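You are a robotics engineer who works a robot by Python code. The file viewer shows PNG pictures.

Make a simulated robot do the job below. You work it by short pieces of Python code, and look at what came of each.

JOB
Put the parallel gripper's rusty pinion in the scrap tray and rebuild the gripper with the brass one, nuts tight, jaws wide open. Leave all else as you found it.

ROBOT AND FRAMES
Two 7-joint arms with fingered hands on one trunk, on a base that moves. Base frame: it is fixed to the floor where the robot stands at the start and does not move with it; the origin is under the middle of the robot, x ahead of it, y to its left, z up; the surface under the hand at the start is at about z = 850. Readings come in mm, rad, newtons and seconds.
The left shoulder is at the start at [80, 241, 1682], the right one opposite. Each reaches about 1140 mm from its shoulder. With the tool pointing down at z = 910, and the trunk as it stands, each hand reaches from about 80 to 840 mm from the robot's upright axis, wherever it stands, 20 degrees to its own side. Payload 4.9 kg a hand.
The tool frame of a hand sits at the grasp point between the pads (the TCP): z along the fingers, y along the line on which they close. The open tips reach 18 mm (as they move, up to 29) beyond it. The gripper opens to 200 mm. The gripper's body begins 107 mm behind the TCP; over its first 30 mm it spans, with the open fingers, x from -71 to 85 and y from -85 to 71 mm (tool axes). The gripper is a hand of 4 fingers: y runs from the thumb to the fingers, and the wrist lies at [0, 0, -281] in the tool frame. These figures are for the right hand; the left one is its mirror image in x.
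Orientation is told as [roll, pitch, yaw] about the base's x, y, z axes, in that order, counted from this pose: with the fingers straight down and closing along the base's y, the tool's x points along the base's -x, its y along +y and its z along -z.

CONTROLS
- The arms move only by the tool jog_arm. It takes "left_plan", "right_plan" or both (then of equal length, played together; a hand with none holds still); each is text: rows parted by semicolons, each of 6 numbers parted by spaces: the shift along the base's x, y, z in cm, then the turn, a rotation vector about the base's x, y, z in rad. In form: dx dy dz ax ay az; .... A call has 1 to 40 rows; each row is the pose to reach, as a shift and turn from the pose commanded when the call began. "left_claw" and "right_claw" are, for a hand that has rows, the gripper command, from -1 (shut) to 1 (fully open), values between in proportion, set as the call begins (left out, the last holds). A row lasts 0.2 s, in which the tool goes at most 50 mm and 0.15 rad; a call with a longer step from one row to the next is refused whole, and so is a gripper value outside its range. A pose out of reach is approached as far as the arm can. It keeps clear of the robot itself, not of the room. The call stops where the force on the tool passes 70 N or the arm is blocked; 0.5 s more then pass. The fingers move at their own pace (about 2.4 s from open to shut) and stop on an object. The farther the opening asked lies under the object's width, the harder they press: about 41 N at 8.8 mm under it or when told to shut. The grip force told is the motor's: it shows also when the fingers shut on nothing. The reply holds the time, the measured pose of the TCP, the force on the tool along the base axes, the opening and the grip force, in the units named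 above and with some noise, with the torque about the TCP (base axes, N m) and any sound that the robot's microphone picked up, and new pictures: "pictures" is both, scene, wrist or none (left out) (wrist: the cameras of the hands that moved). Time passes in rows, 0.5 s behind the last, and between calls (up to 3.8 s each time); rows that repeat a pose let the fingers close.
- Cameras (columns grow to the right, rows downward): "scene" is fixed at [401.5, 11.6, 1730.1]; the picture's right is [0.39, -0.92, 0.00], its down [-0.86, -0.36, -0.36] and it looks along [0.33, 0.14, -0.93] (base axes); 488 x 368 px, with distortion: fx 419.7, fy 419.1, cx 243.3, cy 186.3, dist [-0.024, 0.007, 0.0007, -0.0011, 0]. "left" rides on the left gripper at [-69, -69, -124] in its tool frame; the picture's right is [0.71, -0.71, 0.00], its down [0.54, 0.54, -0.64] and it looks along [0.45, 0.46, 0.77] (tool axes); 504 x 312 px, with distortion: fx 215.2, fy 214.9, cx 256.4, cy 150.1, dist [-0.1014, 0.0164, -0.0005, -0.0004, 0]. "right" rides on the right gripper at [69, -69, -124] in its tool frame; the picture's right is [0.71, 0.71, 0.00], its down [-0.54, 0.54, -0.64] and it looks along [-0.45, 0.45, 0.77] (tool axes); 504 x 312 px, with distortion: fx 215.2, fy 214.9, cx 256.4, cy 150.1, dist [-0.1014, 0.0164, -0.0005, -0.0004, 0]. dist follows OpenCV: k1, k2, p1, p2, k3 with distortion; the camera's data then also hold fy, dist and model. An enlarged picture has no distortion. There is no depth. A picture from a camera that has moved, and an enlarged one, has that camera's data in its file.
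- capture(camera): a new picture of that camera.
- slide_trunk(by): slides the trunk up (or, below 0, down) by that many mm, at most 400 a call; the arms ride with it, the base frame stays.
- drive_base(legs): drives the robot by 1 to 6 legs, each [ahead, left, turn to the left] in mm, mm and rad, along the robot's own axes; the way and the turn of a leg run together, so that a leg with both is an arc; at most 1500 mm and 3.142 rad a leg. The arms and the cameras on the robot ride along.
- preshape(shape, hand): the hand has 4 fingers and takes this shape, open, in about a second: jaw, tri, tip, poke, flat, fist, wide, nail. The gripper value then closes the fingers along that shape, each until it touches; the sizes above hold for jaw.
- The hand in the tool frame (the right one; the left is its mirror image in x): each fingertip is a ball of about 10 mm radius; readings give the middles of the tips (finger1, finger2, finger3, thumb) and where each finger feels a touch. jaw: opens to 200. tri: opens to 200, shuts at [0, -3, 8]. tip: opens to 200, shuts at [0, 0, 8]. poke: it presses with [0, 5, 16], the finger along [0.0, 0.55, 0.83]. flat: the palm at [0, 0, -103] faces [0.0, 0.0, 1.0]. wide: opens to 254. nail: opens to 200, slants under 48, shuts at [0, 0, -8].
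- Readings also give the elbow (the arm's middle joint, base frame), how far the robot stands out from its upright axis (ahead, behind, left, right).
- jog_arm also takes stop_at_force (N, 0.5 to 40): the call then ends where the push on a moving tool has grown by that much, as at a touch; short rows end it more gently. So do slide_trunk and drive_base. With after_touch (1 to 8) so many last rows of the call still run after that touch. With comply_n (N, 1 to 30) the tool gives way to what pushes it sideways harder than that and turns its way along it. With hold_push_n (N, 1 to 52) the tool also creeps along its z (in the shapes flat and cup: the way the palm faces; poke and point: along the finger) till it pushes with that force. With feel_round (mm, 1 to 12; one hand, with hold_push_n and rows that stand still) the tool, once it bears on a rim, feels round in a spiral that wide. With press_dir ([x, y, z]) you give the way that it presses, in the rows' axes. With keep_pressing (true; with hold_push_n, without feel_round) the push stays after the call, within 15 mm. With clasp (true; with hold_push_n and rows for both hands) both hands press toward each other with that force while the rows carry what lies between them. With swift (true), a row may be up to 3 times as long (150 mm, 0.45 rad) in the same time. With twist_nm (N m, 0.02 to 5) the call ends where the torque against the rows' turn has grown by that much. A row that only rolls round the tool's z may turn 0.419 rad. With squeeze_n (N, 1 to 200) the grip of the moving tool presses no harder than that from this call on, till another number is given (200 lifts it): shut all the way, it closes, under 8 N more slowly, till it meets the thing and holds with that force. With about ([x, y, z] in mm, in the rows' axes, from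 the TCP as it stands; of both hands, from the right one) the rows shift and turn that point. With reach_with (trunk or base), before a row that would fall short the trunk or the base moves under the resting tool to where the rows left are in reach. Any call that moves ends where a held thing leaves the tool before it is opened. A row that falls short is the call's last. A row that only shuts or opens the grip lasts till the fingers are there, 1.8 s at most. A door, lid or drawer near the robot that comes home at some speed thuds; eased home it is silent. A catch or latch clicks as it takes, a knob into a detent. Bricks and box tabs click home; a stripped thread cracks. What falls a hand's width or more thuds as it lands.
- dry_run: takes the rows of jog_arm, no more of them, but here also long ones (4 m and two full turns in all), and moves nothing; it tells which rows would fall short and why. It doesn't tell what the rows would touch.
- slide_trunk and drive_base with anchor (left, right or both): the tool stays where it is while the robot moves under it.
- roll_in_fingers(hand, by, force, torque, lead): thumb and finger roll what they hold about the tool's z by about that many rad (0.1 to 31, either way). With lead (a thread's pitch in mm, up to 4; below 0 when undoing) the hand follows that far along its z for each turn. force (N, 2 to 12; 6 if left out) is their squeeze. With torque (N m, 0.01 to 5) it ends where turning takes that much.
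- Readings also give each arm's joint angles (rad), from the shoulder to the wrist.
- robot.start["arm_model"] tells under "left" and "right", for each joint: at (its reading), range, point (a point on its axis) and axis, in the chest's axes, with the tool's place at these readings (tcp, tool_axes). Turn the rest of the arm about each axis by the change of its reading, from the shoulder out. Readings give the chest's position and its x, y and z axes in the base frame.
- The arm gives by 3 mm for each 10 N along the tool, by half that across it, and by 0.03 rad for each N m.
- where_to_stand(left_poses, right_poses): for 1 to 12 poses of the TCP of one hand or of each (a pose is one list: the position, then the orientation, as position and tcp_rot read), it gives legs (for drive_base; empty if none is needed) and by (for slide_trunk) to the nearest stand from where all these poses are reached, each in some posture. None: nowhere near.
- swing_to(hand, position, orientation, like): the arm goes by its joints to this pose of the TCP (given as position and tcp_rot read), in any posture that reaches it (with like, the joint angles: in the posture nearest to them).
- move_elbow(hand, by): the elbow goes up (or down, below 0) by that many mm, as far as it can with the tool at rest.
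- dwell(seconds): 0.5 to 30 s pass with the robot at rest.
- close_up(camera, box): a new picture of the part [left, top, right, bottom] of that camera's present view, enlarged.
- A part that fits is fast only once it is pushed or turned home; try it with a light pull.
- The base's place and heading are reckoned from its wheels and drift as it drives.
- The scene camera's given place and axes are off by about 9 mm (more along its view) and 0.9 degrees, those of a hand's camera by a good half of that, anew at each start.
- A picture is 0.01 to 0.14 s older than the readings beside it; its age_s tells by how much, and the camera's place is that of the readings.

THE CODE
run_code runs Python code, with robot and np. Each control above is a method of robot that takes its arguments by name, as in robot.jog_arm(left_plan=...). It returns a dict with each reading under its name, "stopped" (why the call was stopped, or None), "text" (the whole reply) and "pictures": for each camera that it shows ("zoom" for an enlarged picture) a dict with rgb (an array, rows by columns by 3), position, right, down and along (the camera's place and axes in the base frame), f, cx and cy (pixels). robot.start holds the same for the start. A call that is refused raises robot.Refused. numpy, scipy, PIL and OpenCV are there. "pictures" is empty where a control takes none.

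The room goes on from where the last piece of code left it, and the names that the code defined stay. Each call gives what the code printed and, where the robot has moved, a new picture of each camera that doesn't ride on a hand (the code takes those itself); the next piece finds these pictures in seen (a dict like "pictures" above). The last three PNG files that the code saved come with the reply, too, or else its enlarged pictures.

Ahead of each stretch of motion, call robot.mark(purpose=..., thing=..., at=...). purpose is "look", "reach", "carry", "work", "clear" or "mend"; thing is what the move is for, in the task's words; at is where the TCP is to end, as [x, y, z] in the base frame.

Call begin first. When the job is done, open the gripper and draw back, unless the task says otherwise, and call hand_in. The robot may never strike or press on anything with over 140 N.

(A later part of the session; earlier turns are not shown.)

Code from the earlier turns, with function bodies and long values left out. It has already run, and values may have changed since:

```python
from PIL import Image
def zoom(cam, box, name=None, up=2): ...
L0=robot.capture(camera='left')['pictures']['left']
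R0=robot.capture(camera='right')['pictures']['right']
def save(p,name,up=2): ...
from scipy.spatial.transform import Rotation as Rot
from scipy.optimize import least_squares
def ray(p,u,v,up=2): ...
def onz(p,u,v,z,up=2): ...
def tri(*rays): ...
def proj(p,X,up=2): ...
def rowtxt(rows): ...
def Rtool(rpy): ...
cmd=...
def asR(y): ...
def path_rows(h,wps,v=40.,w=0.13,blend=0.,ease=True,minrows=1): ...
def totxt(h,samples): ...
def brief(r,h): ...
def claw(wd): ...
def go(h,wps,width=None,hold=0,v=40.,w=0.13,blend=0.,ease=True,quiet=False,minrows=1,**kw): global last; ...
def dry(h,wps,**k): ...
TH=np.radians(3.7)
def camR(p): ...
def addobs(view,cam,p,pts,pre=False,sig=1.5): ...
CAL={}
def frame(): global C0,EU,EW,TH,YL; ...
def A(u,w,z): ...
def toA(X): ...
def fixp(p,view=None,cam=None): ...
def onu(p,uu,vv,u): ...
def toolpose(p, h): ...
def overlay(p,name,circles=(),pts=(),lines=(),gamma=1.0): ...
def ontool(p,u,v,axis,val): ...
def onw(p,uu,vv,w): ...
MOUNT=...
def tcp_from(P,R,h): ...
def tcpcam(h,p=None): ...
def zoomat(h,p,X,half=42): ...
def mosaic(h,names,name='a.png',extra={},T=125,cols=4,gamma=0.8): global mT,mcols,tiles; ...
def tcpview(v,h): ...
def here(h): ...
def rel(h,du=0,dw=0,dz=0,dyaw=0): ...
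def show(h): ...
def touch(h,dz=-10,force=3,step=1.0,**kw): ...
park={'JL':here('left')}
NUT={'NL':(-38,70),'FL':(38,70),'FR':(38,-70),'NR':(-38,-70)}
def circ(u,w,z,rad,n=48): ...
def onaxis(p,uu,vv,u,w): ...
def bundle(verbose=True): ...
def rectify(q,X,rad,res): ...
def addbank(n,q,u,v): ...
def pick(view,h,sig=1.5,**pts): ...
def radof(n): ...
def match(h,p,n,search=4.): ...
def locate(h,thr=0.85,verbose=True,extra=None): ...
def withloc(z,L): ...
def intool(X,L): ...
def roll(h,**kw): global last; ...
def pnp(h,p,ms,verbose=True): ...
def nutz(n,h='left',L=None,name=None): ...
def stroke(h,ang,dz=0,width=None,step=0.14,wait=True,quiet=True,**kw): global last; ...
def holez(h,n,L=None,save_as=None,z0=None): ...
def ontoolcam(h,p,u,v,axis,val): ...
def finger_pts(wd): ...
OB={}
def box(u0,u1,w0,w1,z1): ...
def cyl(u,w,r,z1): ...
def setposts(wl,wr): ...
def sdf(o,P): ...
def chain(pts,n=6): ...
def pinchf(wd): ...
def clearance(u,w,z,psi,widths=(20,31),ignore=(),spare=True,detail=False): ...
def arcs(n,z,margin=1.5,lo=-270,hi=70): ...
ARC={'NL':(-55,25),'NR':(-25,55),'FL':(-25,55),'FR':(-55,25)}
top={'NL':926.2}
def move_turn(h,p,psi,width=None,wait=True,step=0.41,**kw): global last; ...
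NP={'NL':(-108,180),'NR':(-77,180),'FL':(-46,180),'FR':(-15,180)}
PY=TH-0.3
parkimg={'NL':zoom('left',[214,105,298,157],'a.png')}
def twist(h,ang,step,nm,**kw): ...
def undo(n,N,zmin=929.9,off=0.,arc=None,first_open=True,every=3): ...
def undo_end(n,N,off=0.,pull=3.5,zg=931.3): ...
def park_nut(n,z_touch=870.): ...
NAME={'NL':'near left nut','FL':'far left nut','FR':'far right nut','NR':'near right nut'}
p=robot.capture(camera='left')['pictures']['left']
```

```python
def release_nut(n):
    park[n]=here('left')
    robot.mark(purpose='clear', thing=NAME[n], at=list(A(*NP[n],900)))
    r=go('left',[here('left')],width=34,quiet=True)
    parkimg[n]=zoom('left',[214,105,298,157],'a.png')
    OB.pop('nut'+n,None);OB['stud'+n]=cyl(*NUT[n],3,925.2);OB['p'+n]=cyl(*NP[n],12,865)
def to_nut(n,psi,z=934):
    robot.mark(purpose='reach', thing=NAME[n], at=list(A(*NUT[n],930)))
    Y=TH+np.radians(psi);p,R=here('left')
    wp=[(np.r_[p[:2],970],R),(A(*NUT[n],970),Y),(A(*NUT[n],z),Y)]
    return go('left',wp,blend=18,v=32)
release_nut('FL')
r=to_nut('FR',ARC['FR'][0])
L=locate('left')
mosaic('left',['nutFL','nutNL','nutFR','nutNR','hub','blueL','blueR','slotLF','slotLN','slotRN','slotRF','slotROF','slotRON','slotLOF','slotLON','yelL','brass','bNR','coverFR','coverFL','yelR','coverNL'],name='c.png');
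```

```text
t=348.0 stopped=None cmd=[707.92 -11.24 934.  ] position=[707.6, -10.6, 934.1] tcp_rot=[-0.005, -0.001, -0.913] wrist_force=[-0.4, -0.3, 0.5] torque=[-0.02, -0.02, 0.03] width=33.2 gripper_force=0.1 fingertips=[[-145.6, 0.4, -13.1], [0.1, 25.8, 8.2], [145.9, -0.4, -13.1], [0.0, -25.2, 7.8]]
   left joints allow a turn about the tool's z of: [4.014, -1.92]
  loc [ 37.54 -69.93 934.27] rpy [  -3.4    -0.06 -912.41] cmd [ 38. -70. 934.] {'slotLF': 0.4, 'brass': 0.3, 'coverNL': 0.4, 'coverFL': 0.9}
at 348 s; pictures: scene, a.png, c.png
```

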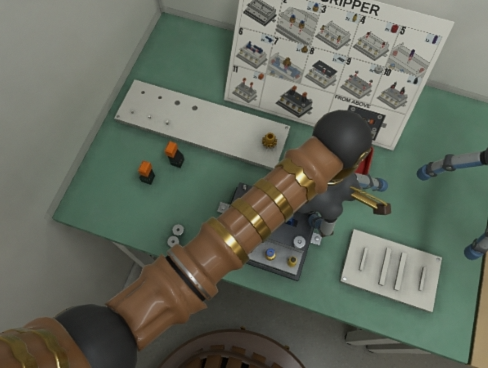

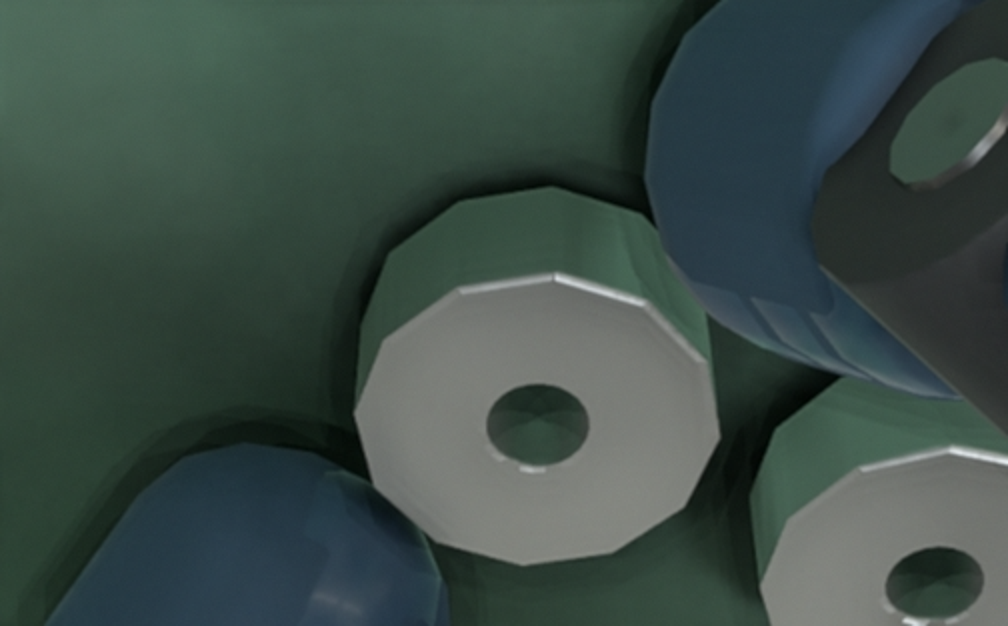

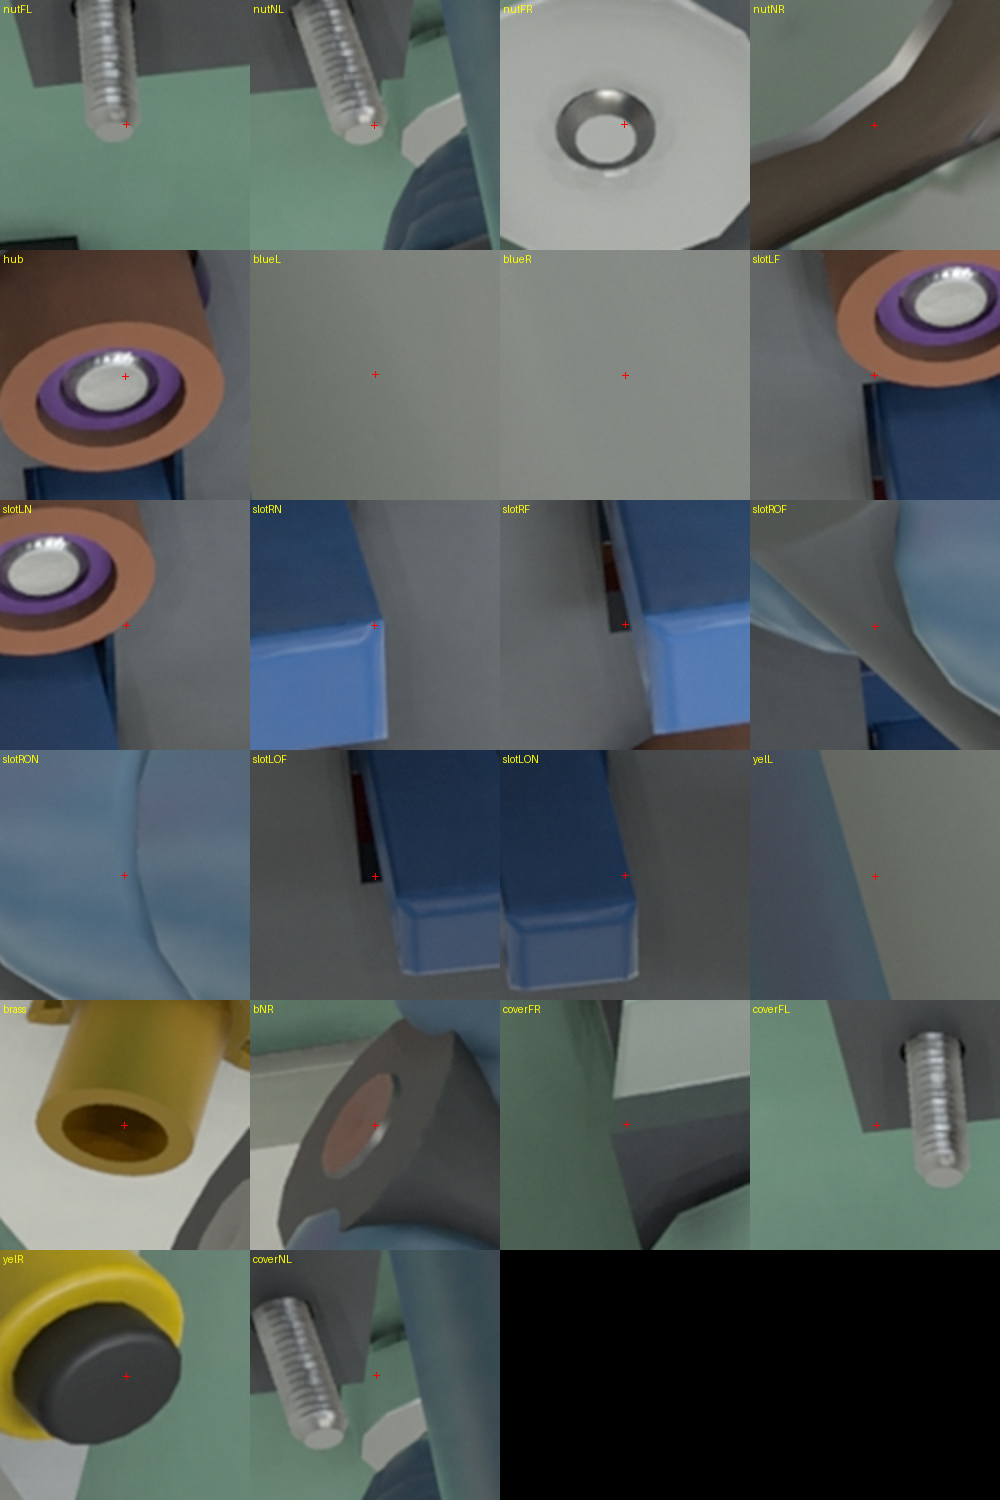

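```python
pick('L11','left',nutFL=(112,132),nutNL=(361,133),nutFR=(606,138),hub=(112,387),slotLF=(862,384),slotRF=(611,632),slotLOF=(362,884),brass=(115,1133),coverFR=(611,1133),coverFL=(863,1133),yelR=(106,1389),coverNL=(363,1382))
bundle();frame()
P,R=tcpview('L11','left');print('L11',toA(P),R.as_euler('xyz')*1000)
tgt=A(*NUT['FR'],930.2)
r=go('left',[(cmd['left']['p']+(tgt-P)*[0.7,0.7,1],cmd['left']['R'])],v=3,width=31)
L=locate('left')
off=cmd['left']['p'][2]-L['T'][2];print(off)
top['FR']=924.15
robot.mark(purpose='work', thing=NAME['FR'], at=list(A(*NUT['FR'],931)))
print(undo('FR',4,zmin=930.2,off=0.0,first_open=False,every=1))
```

```text
rms 0.55 {'scene': array([ 0.61, -3.81,  2.2 ,  1.61,  5.07,  0.01]), 'left': array([-0.4 ,  0.25, -6.49,  4.9 , -1.82, -0.55]), 'right': array([-0.08,  4.21,  2.37, -1.97,  1.19, -0.69])} pre [-0.89  0.29  0.85]
{'L10': array([ 0.39, -0.1 , -0.46, -1.05,  0.79,  1.15]), 'L11': array([-0.76, -0.34, -0.19, -0.59,  0.7 ,  1.29])}
bad []
L11 [ 37.6  -70.05 934.45] [  -3.73   -0.16 -911.47]
t=348.9 stopped=None cmd=[708.2  -11.19 929.75] position=[709.5, -13.0, 930.6] tcp_rot=[-0.003, -0.002, -0.913] wrist_force=[-0.2, 0.3, -0.4] torque=[-0.03, -0.01, -0.01] width=30.5 gripper_force=0.0 fingertips=[[-143.4, -0.4, -9.6], [0.2, 25.2, 8.1], [144.6, 0.9, -12.5], [-0.5, -25.3, 8.0]]
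   left joints allow a turn about the tool's z of: [4.014, -1.92]
  loc [ 37.7  -71.13 930.41] rpy [  -2.65   -0.96 -911.18] cmd [ 38.04 -70.13 929.75] {'nutFL': 0.3, 'hub': 0.6, 'slotLF': 0.9, 'nutFR': 0.4, 'brass': 0.2, 'slotRF': 0.3, 'yelR': 0.2, 'coverNL': 1.9, 'coverFL': 0.4, 'slotLOF': 0.3, 'coverFR': 1.4}
-0.6521619320631089
0 351.0 F [0.5, 1.2, -0.1] w 19.2 hole (924.85, 0.14) exp 924.27 tcp [ 37.41 -70.2  929.58] []
1 354.8 F [-1.5, -0.4, 0.0] w 19.3 hole (924.75, 0.1) exp 924.63 tcp [ 37.88 -70.56 929.88] []
2 358.5 F [-2.2, -1.0, -1.0] w 19.3 hole (924.65, 0.05) exp 924.80 tcp [ 37.52 -70.03 930.  ] []
3 362.4 F [-1.3, 0.0, -0.4] w 20.3 hole (924.94, 0.15) exp 924.86 tcp [ 37.29 -70.56 929.56] []
ok
at 362 s; pictures: scene, a.png
```

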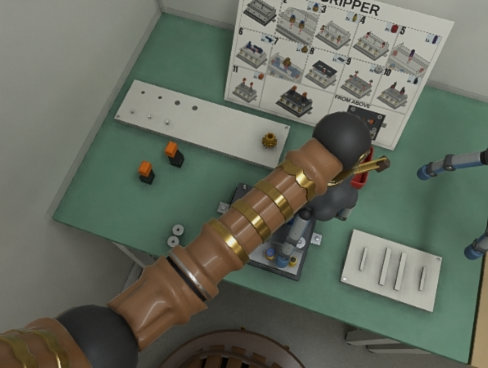

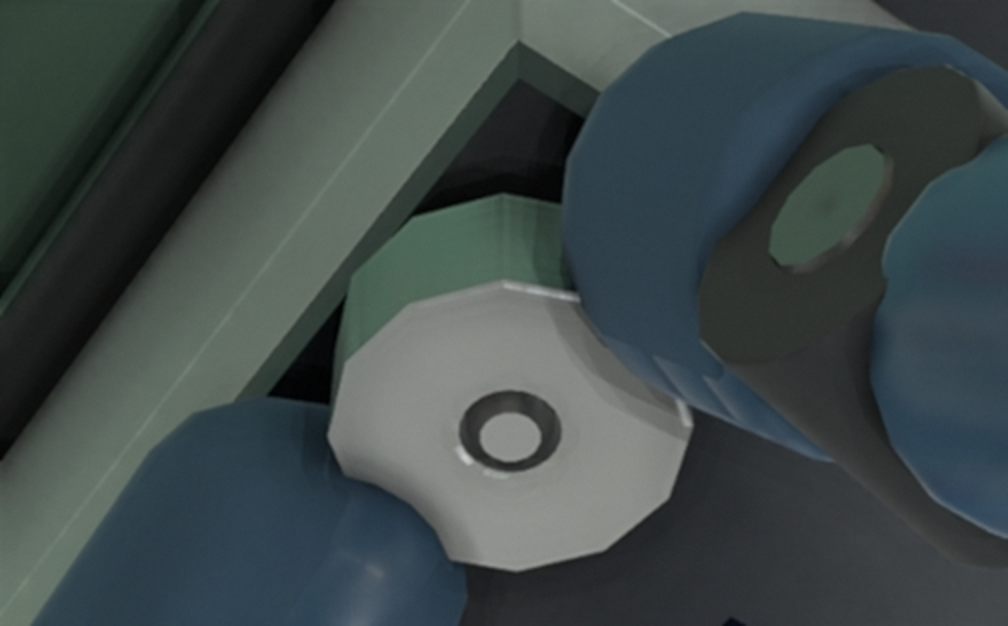

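```python
def undo(n,N,zmin=929.9,off=0.,arc=None,first_open=True,every=4,until=927.55,dxy=(0,0)):
    h='left';a0,a1=np.radians(arc or ARC[n]);miss=0;p=cmd[h]['p']+dxy[0]*EU+dxy[1]*EW
    for i in range(N):
        if top[n]>until: return 'near end'
        p=p.copy();p[2]=max(zmin,top[n]+3.6)+off
        if i>0 or first_open:
            r=move_turn(h,p,a0,width=31)
            if r['stopped']: return 'stop'
        r=move_turn(h,p,a1,width=0)
        if r['stopped']: return 'stop'
        exp=top[n]+(a1-a0)/(2*np.pi)*0.92
        hz,L=holez(h,n,save_as='a.png',z0=exp)
        heard=[l for l in r['text'].split('\n') if 'heard' in l]
        if i%every==0 or heard or hz is None: print(i,r['t'],'F',r['left_wrist_force'],'w',r['left_width'],'hole',hz and (float(hz[0]),hz[1]),'exp %.2f'%exp,'tcp',toA(L['T']),heard)
        if np.linalg.norm(r['left_wrist_force'])>6: top[n]=exp;return 'force'
        if hz is None:
            top[n]=exp;miss+=1
            if miss>5: return 'nohole'
            continue
        top[n]=0.6*exp+0.4*hz[0]
    return 'ok'
res=undo('FR',30,zmin=930.2,off=0.2,dxy=(0.5,0.3));print(res,top)
if res=='near end': print(undo_end('FR',9,off=0.2,pull=3.0,zg=931.2))
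```

```text
0 366.0 F [-1.8, -0.4, -0.1] w 20.5 hole (924.97, 0.11) exp 925.01 tcp [ 38.04 -70.16 929.89] []
4 380.3 F [-1.5, -0.1, 0.6] w 21.1 hole (925.43, 0.1) exp 925.58 tcp [ 38.45 -70.4  930.15] []
8 394.2 F [0.3, 0.0, -0.4] w 20.8 hole (925.77, 0.07) exp 925.92 tcp [ 38.33 -69.9  930.08] []
12 408.5 F [-1.3, 0.4, 1.1] w 19.5 hole (926.21, 0.14) exp 926.23 tcp [ 38.19 -70.06 931.21] []
16 423.6 F [-1.4, -0.5, 0.1] w 21.6 hole (926.64, 0.18) exp 926.66 tcp [ 38.13 -70.27 930.22] []
20 437.8 F [-1.2, 0.6, -0.1] w 21.3 hole (927.05, 0.09) exp 927.06 tcp [ 38.04 -69.68 930.47] []
24 452.2 F [-0.5, 0.0, 0.2] w 21.8 hole (927.49, 0.1) exp 927.48 tcp [ 37.99 -69.86 930.71] []
near end {'NL': np.float64(929.26), 'FL': np.float64(930.66), 'FR': np.float64(927.5640903448024)}
0 460.1 F [-0.3, 0.7, -4.9] w 20.5 hole (927.49, 0.06) tcp [ 38.1  -69.7  932.76] []
1 465.2 F [-1.2, 0.8, -5.3] w 20.4 hole (927.62, 0.08) tcp [ 38.4  -69.99 932.76] []
2 470.1 F [0.6, 0.6, -5.1] w 19.8 hole (927.95, 0.1) tcp [ 38.22 -69.78 932.79] []
3 474.8 F [0.3, 0.9, -4.6] w 19.8 hole (928.04, 0.08) tcp [ 38.01 -69.87 932.68] []
4 479.1 F [-1.5, -0.6, -3.9] w 18.8 hole (928.02, 0.11) tcp [ 38.05 -69.84 932.61] []
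5 483.4 F [-0.1, 0.5, -3.8] w 18.2 hole (928.18, 0.13) tcp [ 38.12 -69.63 932.77] []
6 487.6 F [-0.2, -0.2, -4.9] w 21.1 hole (928.47, 0.1) tcp [ 37.96 -70.07 932.97] []
7 492.0 F [-0.6, -0.2, -5.2] w 22.1 hole (928.43, 0.12) tcp [ 37.92 -70.1  932.4 ] []
8 496.1 F [0.0, 1.0, -4.6] w 17.5 hole (928.56, 0.1) tcp [ 38.08 -70.07 932.4 ] []
held
at 496 s; pictures: scene, a.png
```

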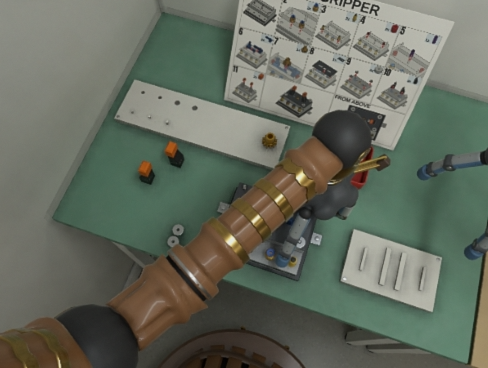

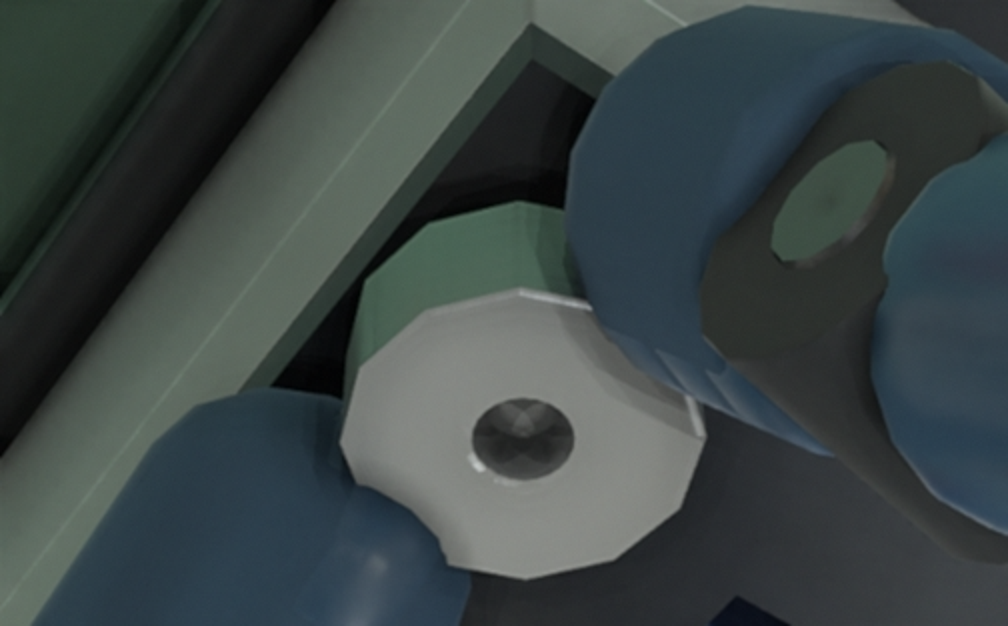

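```python
print(undo_end('FR',8,off=0.2,pull=3.0,zg=931.9))
```

```text
0 500.4 F [0.1, 0.0, -0.2] w 20.4 hole (932.43, 0.19) tcp [ 38.43 -69.9  936.44] []
free
at 500 s; pictures: scene, a.png
```

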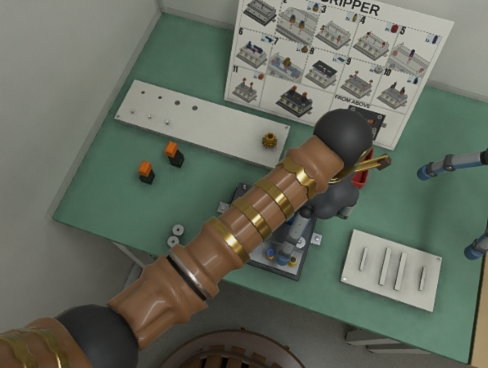

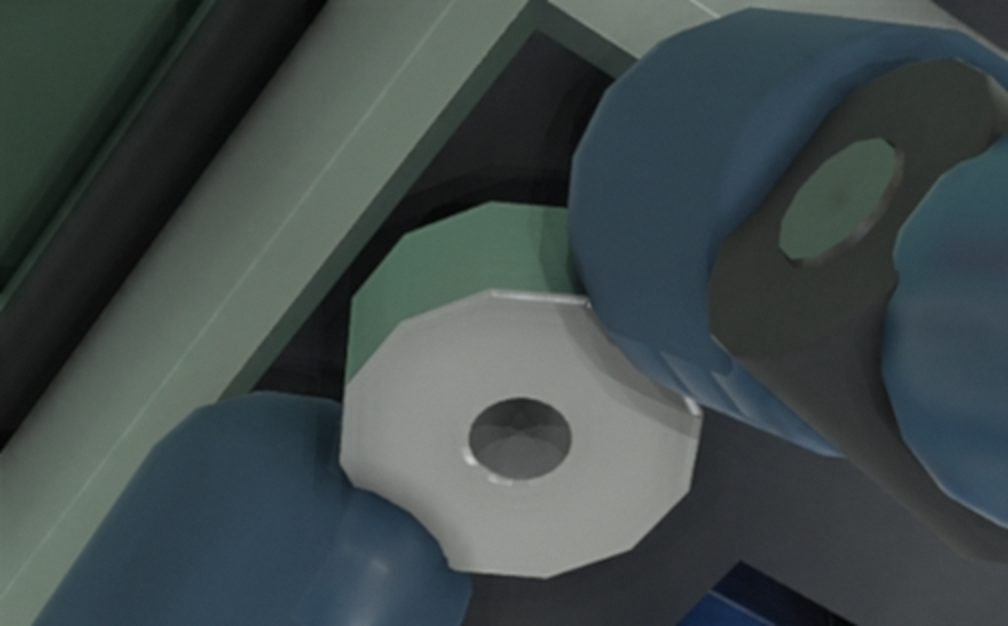

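```python
res=park_nut('FR',869.5);print(res)
if res=='ok':
    release_nut('FR')
    print(arcs('NR',930.1))
    r=to_nut('NR',ARC['NR'][0])
    L=locate('left')
    mosaic('left',['nutFL','nutNL','nutFR','nutNR','hub','blueL','blueR','slotLF','slotLN','slotRN','slotRF','slotROF','slotRON','slotLOF','slotLON','yelL','coverNR','coverFR','coverFL','yelR','coverNL','stepNR','tabR'],name='c.png');
```

```text
t=506.8 stopped=stopped in row 8 (left hand): the force on the tool changed by as much as was asked; the commanded pose now lies on the row's line, as far along as the tool got cmd=[608.03 232.93 866.5 ] position=[608.1, 233.0, 869.2] tcp_rot=[-0.002, -0.001, -0.23] wrist_force=[-0.8, 0.3, 0.9] torque=[-0.03, 0.01, 0.0] width=20.4 gripper_force=18.3 fingertips=[[-116.0, 0.2, 6.9], [-1.1, 17.8, 7.0], [115.0, -0.7, 5.1], [-0.7, -17.9, 6.9]]
   left_touch: [-, [-0.8, 12.9, 6.7], -, [0.9, -11.9, 6.9]]
   left joints allow a turn about the tool's z of: [5.236, -1.745]
   stopped in row 8 (left hand): the force on the tool changed by as much as was asked; the commanded pose now lies on the row's line, as far along as the tool got
ok
[(-208, -122), (-28, 58)]
t=511.8 stopped=None cmd=[632.32 -16.02 934.  ] position=[631.9, -16.8, 934.4] tcp_rot=[-0.006, -0.002, -0.372] wrist_force=[-0.4, 0.8, -0.4] torque=[-0.04, 0.02, 0.01] width=33.2 gripper_force=0.1 fingertips=[[-146.2, 0.3, -12.5], [-1.1, 26.3, 8.0], [146.6, -0.3, -12.8], [0.5, -27.1, 7.8]]
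   left joints allow a turn about the tool's z of: [4.712, -1.222]
  loc [-39.2  -70.32 935.03] rpy [  -5.91    0.04 -372.76] cmd [-38. -70. 934.] {'nutFL': 0.4, 'hub': 0.3, 'blueR': 0.8, 'slotLF': 0.9, 'blueL': 0.2, 'stepNL': 0.8, 'yelR': 0.9, 'coverFL': 0.8}
at 512 s; pictures: scene, a.png, c.png
```

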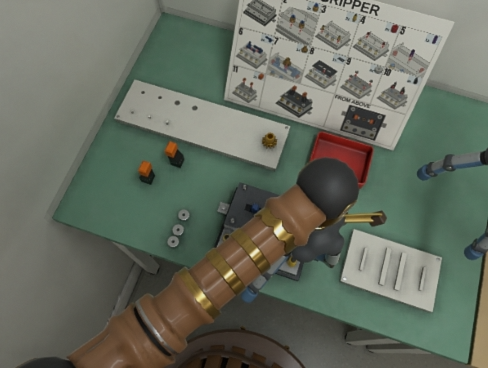

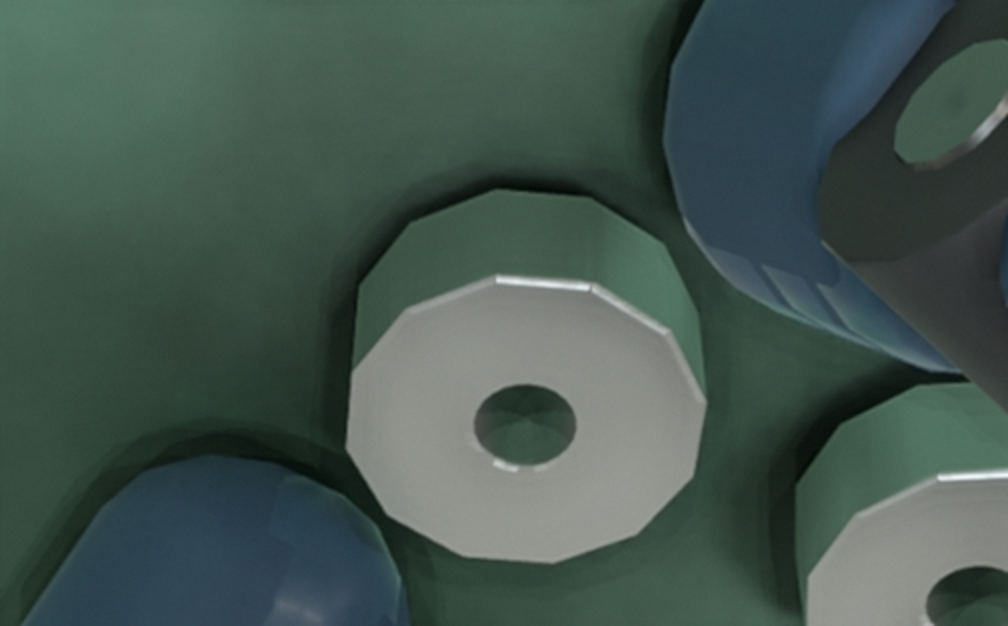

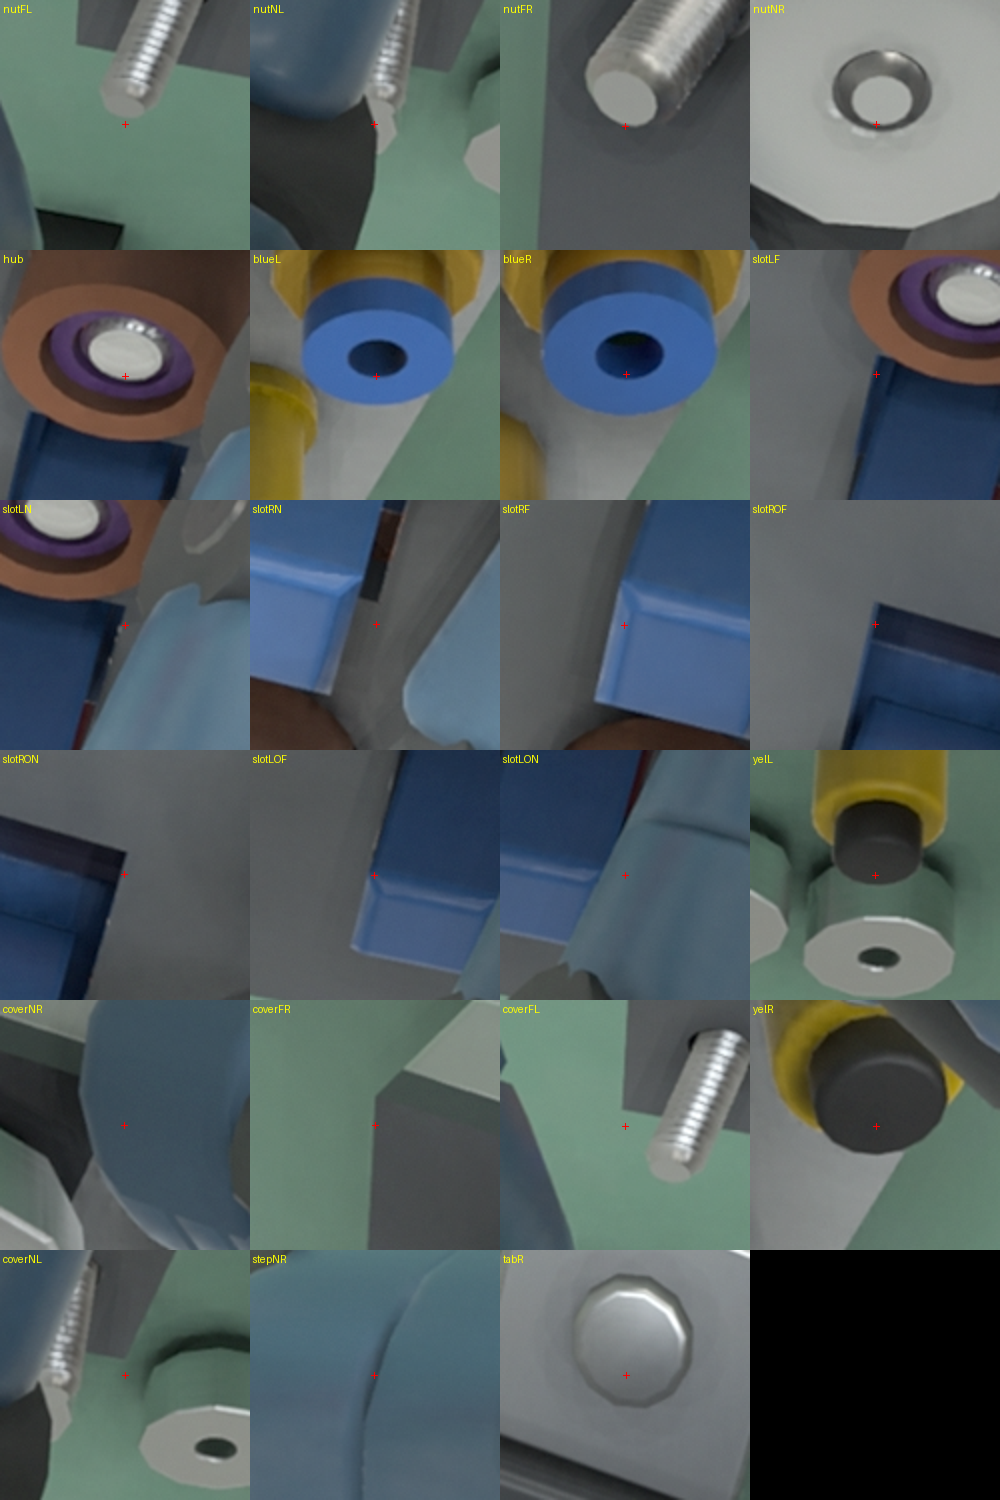

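```python
pick('L12','left',nutFL=(124,107),nutFR=(628,98),nutNR=(881,101),hub=(125,355),blueL=(378,358),blueR=(629,354),slotLN=(125,606),slotRN=(378,603),slotROF=(876,603),slotRON=(126,852),coverFR=(376,1096),coverFL=(622,1109),yelR=(880,1106),coverNL=(125,1358),tabR=(633,1344))
bundle();frame()
P,R=tcpview('L12','left');print('L12',toA(P),R.as_euler('xyz')*1000)
ARC['NR']=(-25,42)
tgt=A(*NUT['NR'],930.2)
r=go('left',[(cmd['left']['p']+(tgt-P)*[0.7,0.7,1],cmd['left']['R'])],v=3,width=31)
L=locate('left')
top['NR']=924.2
robot.mark(purpose='work', thing=NAME['NR'], at=list(A(*NUT['NR'],931)))
print(undo('NR',3,zmin=930.0,off=0.0,first_open=False,every=1))
```

```text
rms 0.54 {'scene': array([ 0.54, -3.92,  0.69,  1.67,  5.21, -0.59]), 'left': array([-0.63,  0.26, -6.78,  4.57, -1.51, -1.29]), 'right': array([-0.86,  4.16,  1.92, -2.22,  1.18, -1.2 ])} pre [-1.12  0.16  0.93]
{'L11': array([-0.66, -0.58, -0.25, -0.86,  0.68,  0.95]), 'L12': array([-0.08,  0.94,  0.37,  1.85,  0.45,  1.96])}
bad []
L12 [-39.16 -70.65 934.83] [  -4.87   -0.05 -370.98]
t=512.9 stopped=None cmd=[633.1  -15.51 929.37] position=[633.8, -16.7, 929.7] tcp_rot=[-0.006, -0.002, -0.372] wrist_force=[-0.4, -0.1, 0.3] torque=[0.01, 0.02, -0.02] width=31.2 gripper_force=0.1 fingertips=[[-146.2, 0.3, -12.5], [0.0, 24.8, 8.1], [146.6, -0.3, -12.8], [0.1, -25.5, 7.3]]
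   left_touch: [-, [1.1, 23.6, 19.8], -, -]
   left joints allow a turn about the tool's z of: [4.712, -1.222]
  loc [-37.05 -69.96 929.65] rpy [  -5.24   -0.41 -371.06] cmd [-37.4  -69.37 929.37] {'nutFL': 0.3, 'hub': 0.2, 'blueR': 0.5, 'slotLF': 2.7, 'nutFR': 0.5, 'blueL': 0.4, 'stepNL': 0.9, 'slotRN': 2.6, 'nutNR': 0.2, 'yelR': 1.2, 'coverFL': 0.5, 'coverFR': 0.8, 'slotROF': 0.4, 'slotRON': 0.6, 'tabR': 0.4}
0 515.0 F [-2.2, 0.3, 0.1] w 20.5 hole None exp 924.37 tcp [-37.85 -69.6  928.77] []
1 519.4 F [-0.3, 0.5, -0.1] w 21.1 hole None exp 924.54 tcp [-38.03 -69.62 928.78] []
2 523.5 F [-1.0, 0.0, 0.5] w 19.3 hole None exp 924.71 tcp [-37.78 -69.61 929.06] []
ok
at 523 s; pictures: scene, a.png
```

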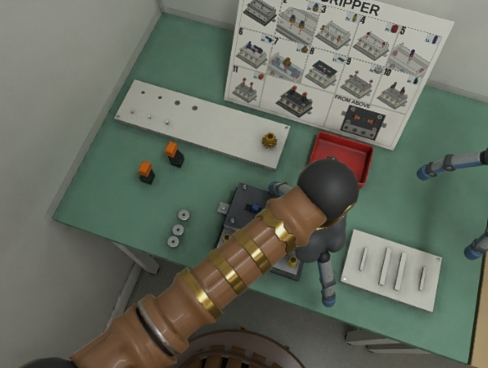

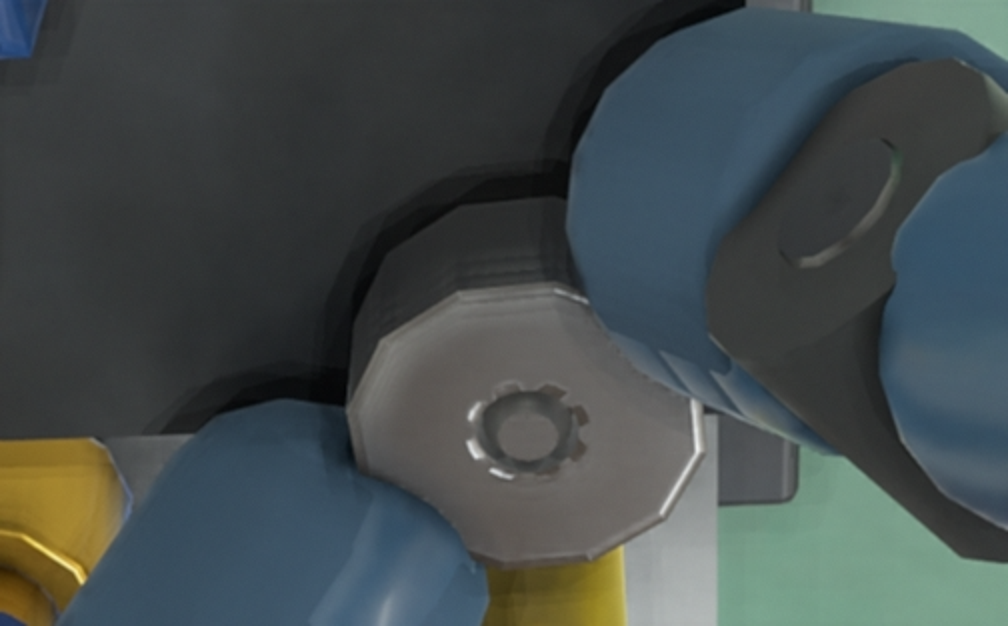

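```python
for k in range(4):
    res=undo('NR',5,zmin=930.0,off=0.8,every=5,until=927.4)
    if res!='ok': break
print(res,top['NR'])
z=zoom('left',[214,105,298,157],'a.png')
L=locate('left')
```

```text
0 527.6 F [-0.6, -1.5, 0.2] w 19.7 hole (924.05, 0.02) exp 924.88 tcp [-38.07 -69.31 929.34] []
0 547.8 F [-2.6, 0.5, -0.9] w 20.9 hole (925.32, 0.02) exp 925.02 tcp [-37.84 -69.3  930.09] []
0 568.4 F [-2.2, -0.5, -0.4] w 20.9 hole (926.17, 0.01) exp 926.14 tcp [-37.82 -69.26 929.76] []
0 588.5 F [0.7, 0.1, 1.2] w 17.8 hole (927.0, 0.05) exp 927.12 tcp [-37.71 -69.59 930.47] []
ok 927.557344991028
  loc [-37.81 -69.74 930.85] rpy [ -4.11   0.4  805.28] cmd [-37.4  -69.37 931.8 ] {'hub': 1.9, 'blueR': 1.1, 'slotLF': 1.9, 'slotLN': 4.9, 'blueL': 0.9, 'slotRN': 8.0, 'coverFL': 1.1, 'slotROF': 1.2, 'slotRON': 0.7}
at 605 s; pictures: scene, a.png
```

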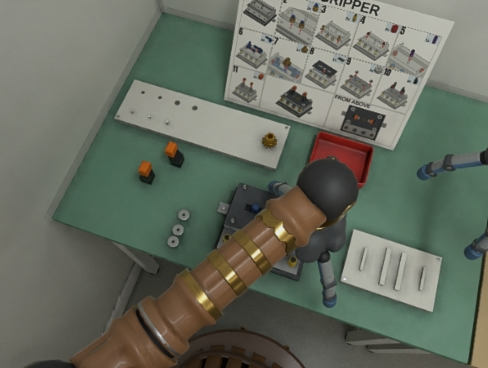

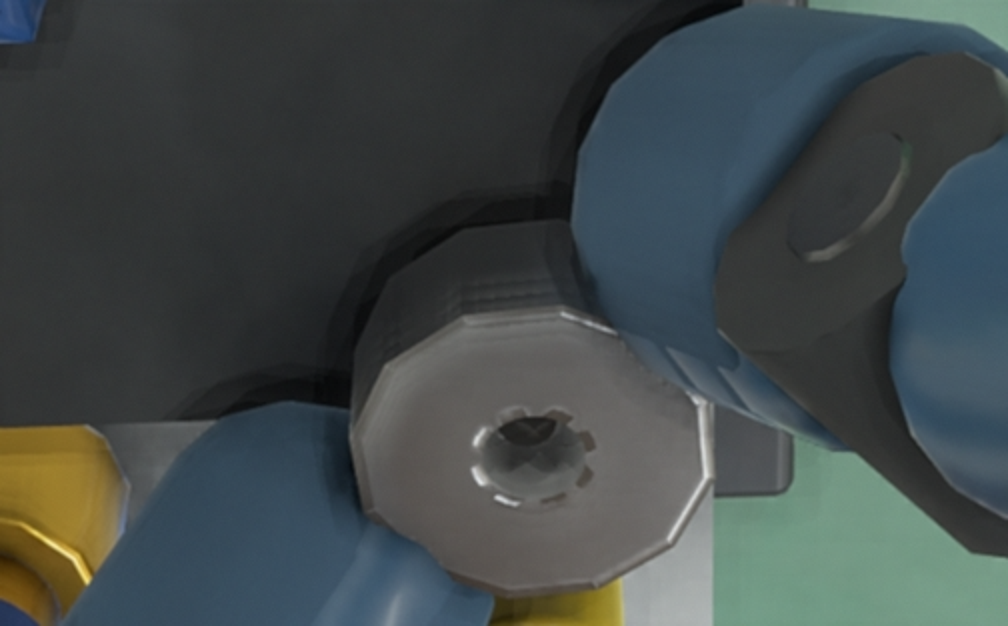

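```python
def undo_end(n,N,off=0.,pull=3.5,zg=931.3):
    h='left';a0,a1=np.radians(ARC[n])
    for i in range(N):
        p=cmd[h]['p'].copy();p[2]=zg+off
        r=move_turn(h,p,a0,width=31)
        r=move_turn(h,p+[0,0,pull],a1,width=0,step=0.28)
        hz,L=holez(h,n,save_as='a.png',z0=None)
        print(i,r['t'],'F',r['left_wrist_force'],'w',r['left_width'],'hole',hz and (float(hz[0]),hz[1]),'tcp',toA(L['T']),[l for l in r['text'].split('\n') if 'heard' in l])
        if r['stopped']: return 'look'
        if r['left_wrist_force'][2]>-1.8: return 'free?'
    return 'held'
print(undo_end('NR',8,off=0.8,pull=3.3,zg=931.8))
```

```text
0 609.1 F [-0.5, -0.1, 1.0] w 20.4 hole None tcp [-37.79 -69.56 935.4 ] []
free?
at 609 s; pictures: scene, a.png
```

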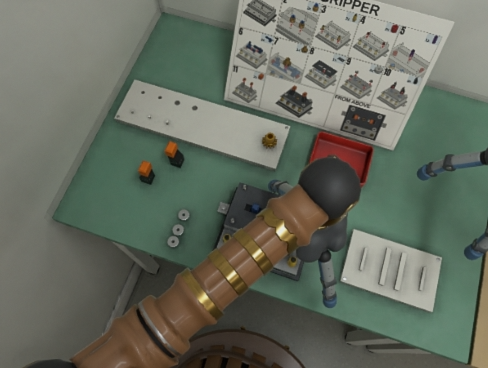

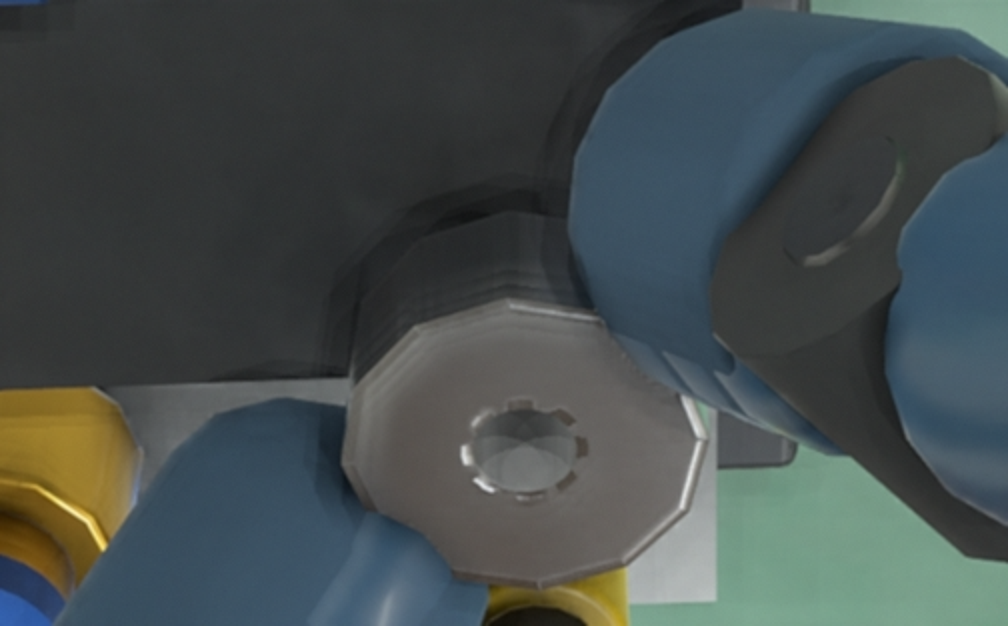

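```python
print(clearance(*NP['NR'],869.5,-0.3,widths=(16,34),detail=True))
res=park_nut('NR',869.5);print(res)
if res=='ok':
    release_nut('NR')
zs=zoom('scene',[215,172,325,255],'b.png')
```

```text
(np.float64(6.197885534525817), 'pNL')
t=616.0 stopped=stopped in row 8 (left hand): the force on the tool changed by as much as was asked; the commanded pose now lies on the row's line, as far along as the tool got cmd=[550.   294.08 866.5 ] position=[549.4, 293.6, 868.8] tcp_rot=[-0.002, 0.0, -0.229] wrist_force=[0.7, 0.3, 1.3] torque=[-0.04, -0.02, -0.02] width=20.4 gripper_force=18.0 fingertips=[[-116.2, -0.3, 6.8], [-0.3, 18.0, 7.2], [115.7, 0.0, 6.8], [-0.1, -19.0, 7.3]]
   left_touch: [-, [0.0, 11.3, 8.5], -, [0.3, -11.7, 7.8]]
   left joints allow a turn about the tool's z of: [5.411, -2.094]
   stopped in row 8 (left hand): the force on the tool changed by as much as was asked; the commanded pose now lies on the row's line, as far along as the tool got
ok
at 618 s; pictures: scene, a.png, b.png
```

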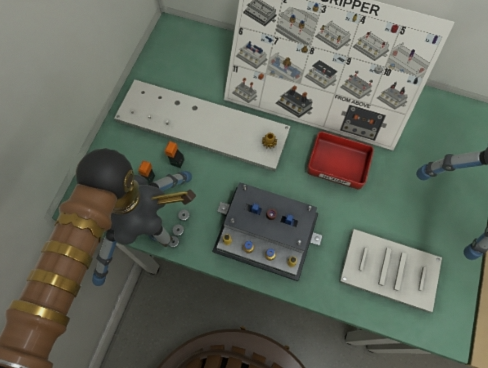

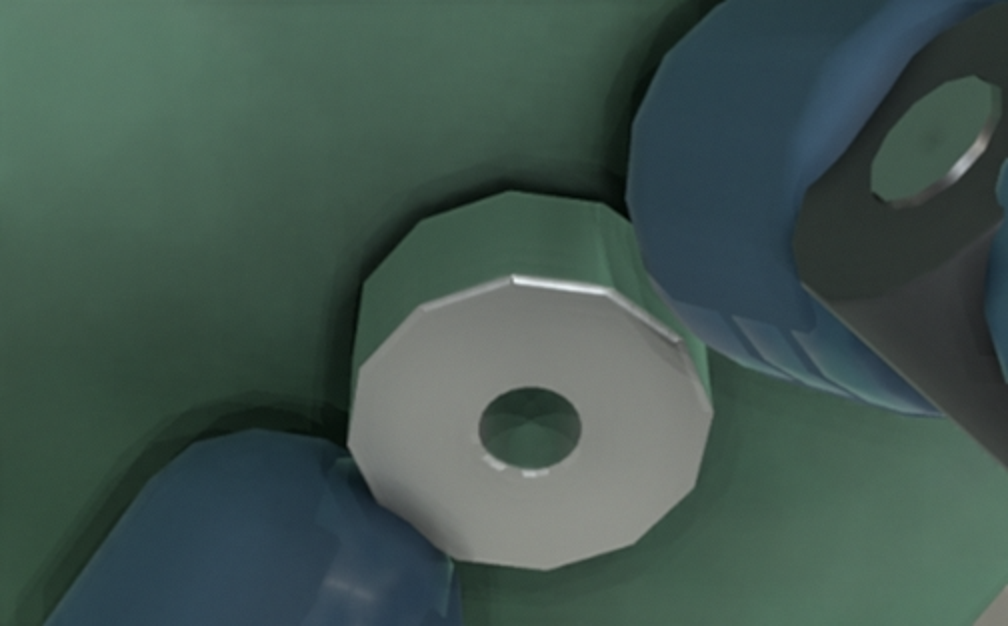

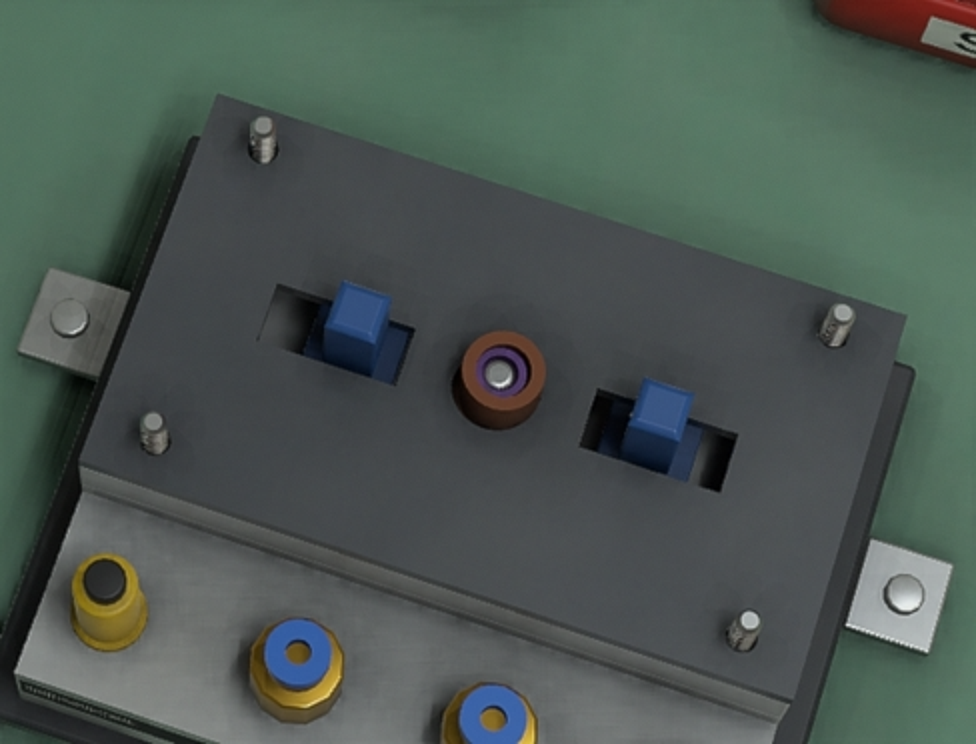

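```python
Rn=robot.capture(camera='right')['pictures']['right']
def crops(p,pts,name,S=24,k=10):
    im=Image.new('RGB',(S*k*4,S*k*((len(pts)+3)//4)));out=[]
    for i,(u,v) in enumerate(pts):
        u0,v0=int(u/2-S/2),int(v/2-S/2);out.append((u0,v0,(i%4)*S*k,(i//4)*S*k))
    return out
def bigcrop(p,pts,S=50,k=5):
    ims=[];meta=[]
    for (u,v) in pts:
        u0,v0=int(u/2-S/2),int(v/2-S/2);ims.append(Image.fromarray(p['rgb']).crop((u0,v0,u0+S,v0+S)).resize((S*k,S*k),Image.BICUBIC));meta.append((u0,v0))
    return ims,meta
pl=[(233,70),(198,168),(800,70),(838,165),(362,410),(668,410)]
pr=[(827,36),(887,133),(212,32),(162,130),(680,405),(355,405)]
il,ml=bigcrop(L0,pl);ir,mr=bigcrop(R0,pr)
im=Image.new('RGB',(1000,750))
for i,t in enumerate(il+ir): im.paste(t,((i%4)*250,(i//4)*250))
im.save('a.png');print(ml,mr)
```

```text
[(91, 10), (74, 59), (375, 10), (394, 57), (156, 180), (309, 180)] [(388, -7), (418, 41), (81, -9), (56, 40), (315, 177), (152, 177)]
at 618 s; pictures: a.png
```

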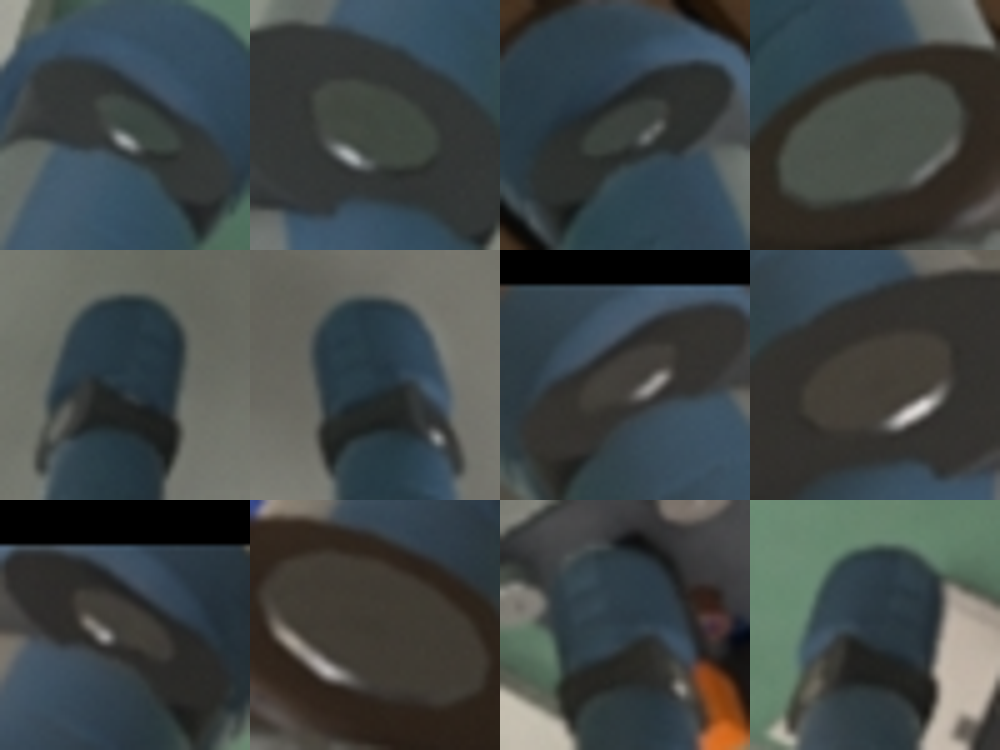

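```python
pkL=[(138,125),(375,125),(625,127),(871,141),(126,352),(374,355)]
pkR=[(629,377),(878,381),(124,625),(374,627),(615,606),(882,606)]
def nat(pk,meta,i,j): return (meta[i][0]+(pk[i][0]-(j%4)*250+.5)/5-.5, meta[i][1]+(pk[i][1]-(j//4)*250+.5)/5-.5)
def toolcam(h,p,c):
    P0,R0=MOUNT[h];R=R0@Rot.from_rotvec(c[3:]/1000).as_matrix();q=dict(p);q.update(position=P0+R0@c[:3],right=R[:,0],down=R[:,1],along=R[:,2]);return q
qL=toolcam('left',L0,CAL['left']);F3=[]
for i,(ax,val) in enumerate([(1,-11.5),(1,-13),(0,-11.5),(0,-13),(0,0),(1,0)]):
    o,d=ray(qL,*nat(pkL,ml,i,i),up=1);F3.append(o+d*(val-o[ax])/d[ax]);print(F3[-1])
def fr(c):
    q=toolcam('right',R0,c);e=[(proj(q,F3[i]*[-1,1,1],1)-nat(pkR,mr,i,i+6))/(0.5 if i<4 else 0.6) for i in range(6)]
    return np.r_[np.ravel(e),(c-CAL['right'])/[3,3,3,3,3,3]]
s=least_squares(fr,CAL['right']);print(CAL['right'],s.x,fr(s.x));calR_f=s.x.copy()
```

```text
[-106.01  -11.5   -20.69]
[-92.35 -13.   -60.19]
[ -11.5  -106.39  -21.69]
[-13.   -92.11 -60.39]
[  0.   113.27   7.27]
[112.21   0.     6.18]
[-0.86  4.16  1.92 -2.22  1.18 -1.2 ] [-2.05  2.61  2.83 -3.49  1.87 -3.25] [ 0.55 -0.56 -0.64 -0.11 -0.66 -0.64  0.64  0.41 -0.28  0.89  0.54  1.   -0.4  -0.52  0.3  -0.43  0.23 -0.68]
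at 618 s; pictures: none, as the robot has not moved
```

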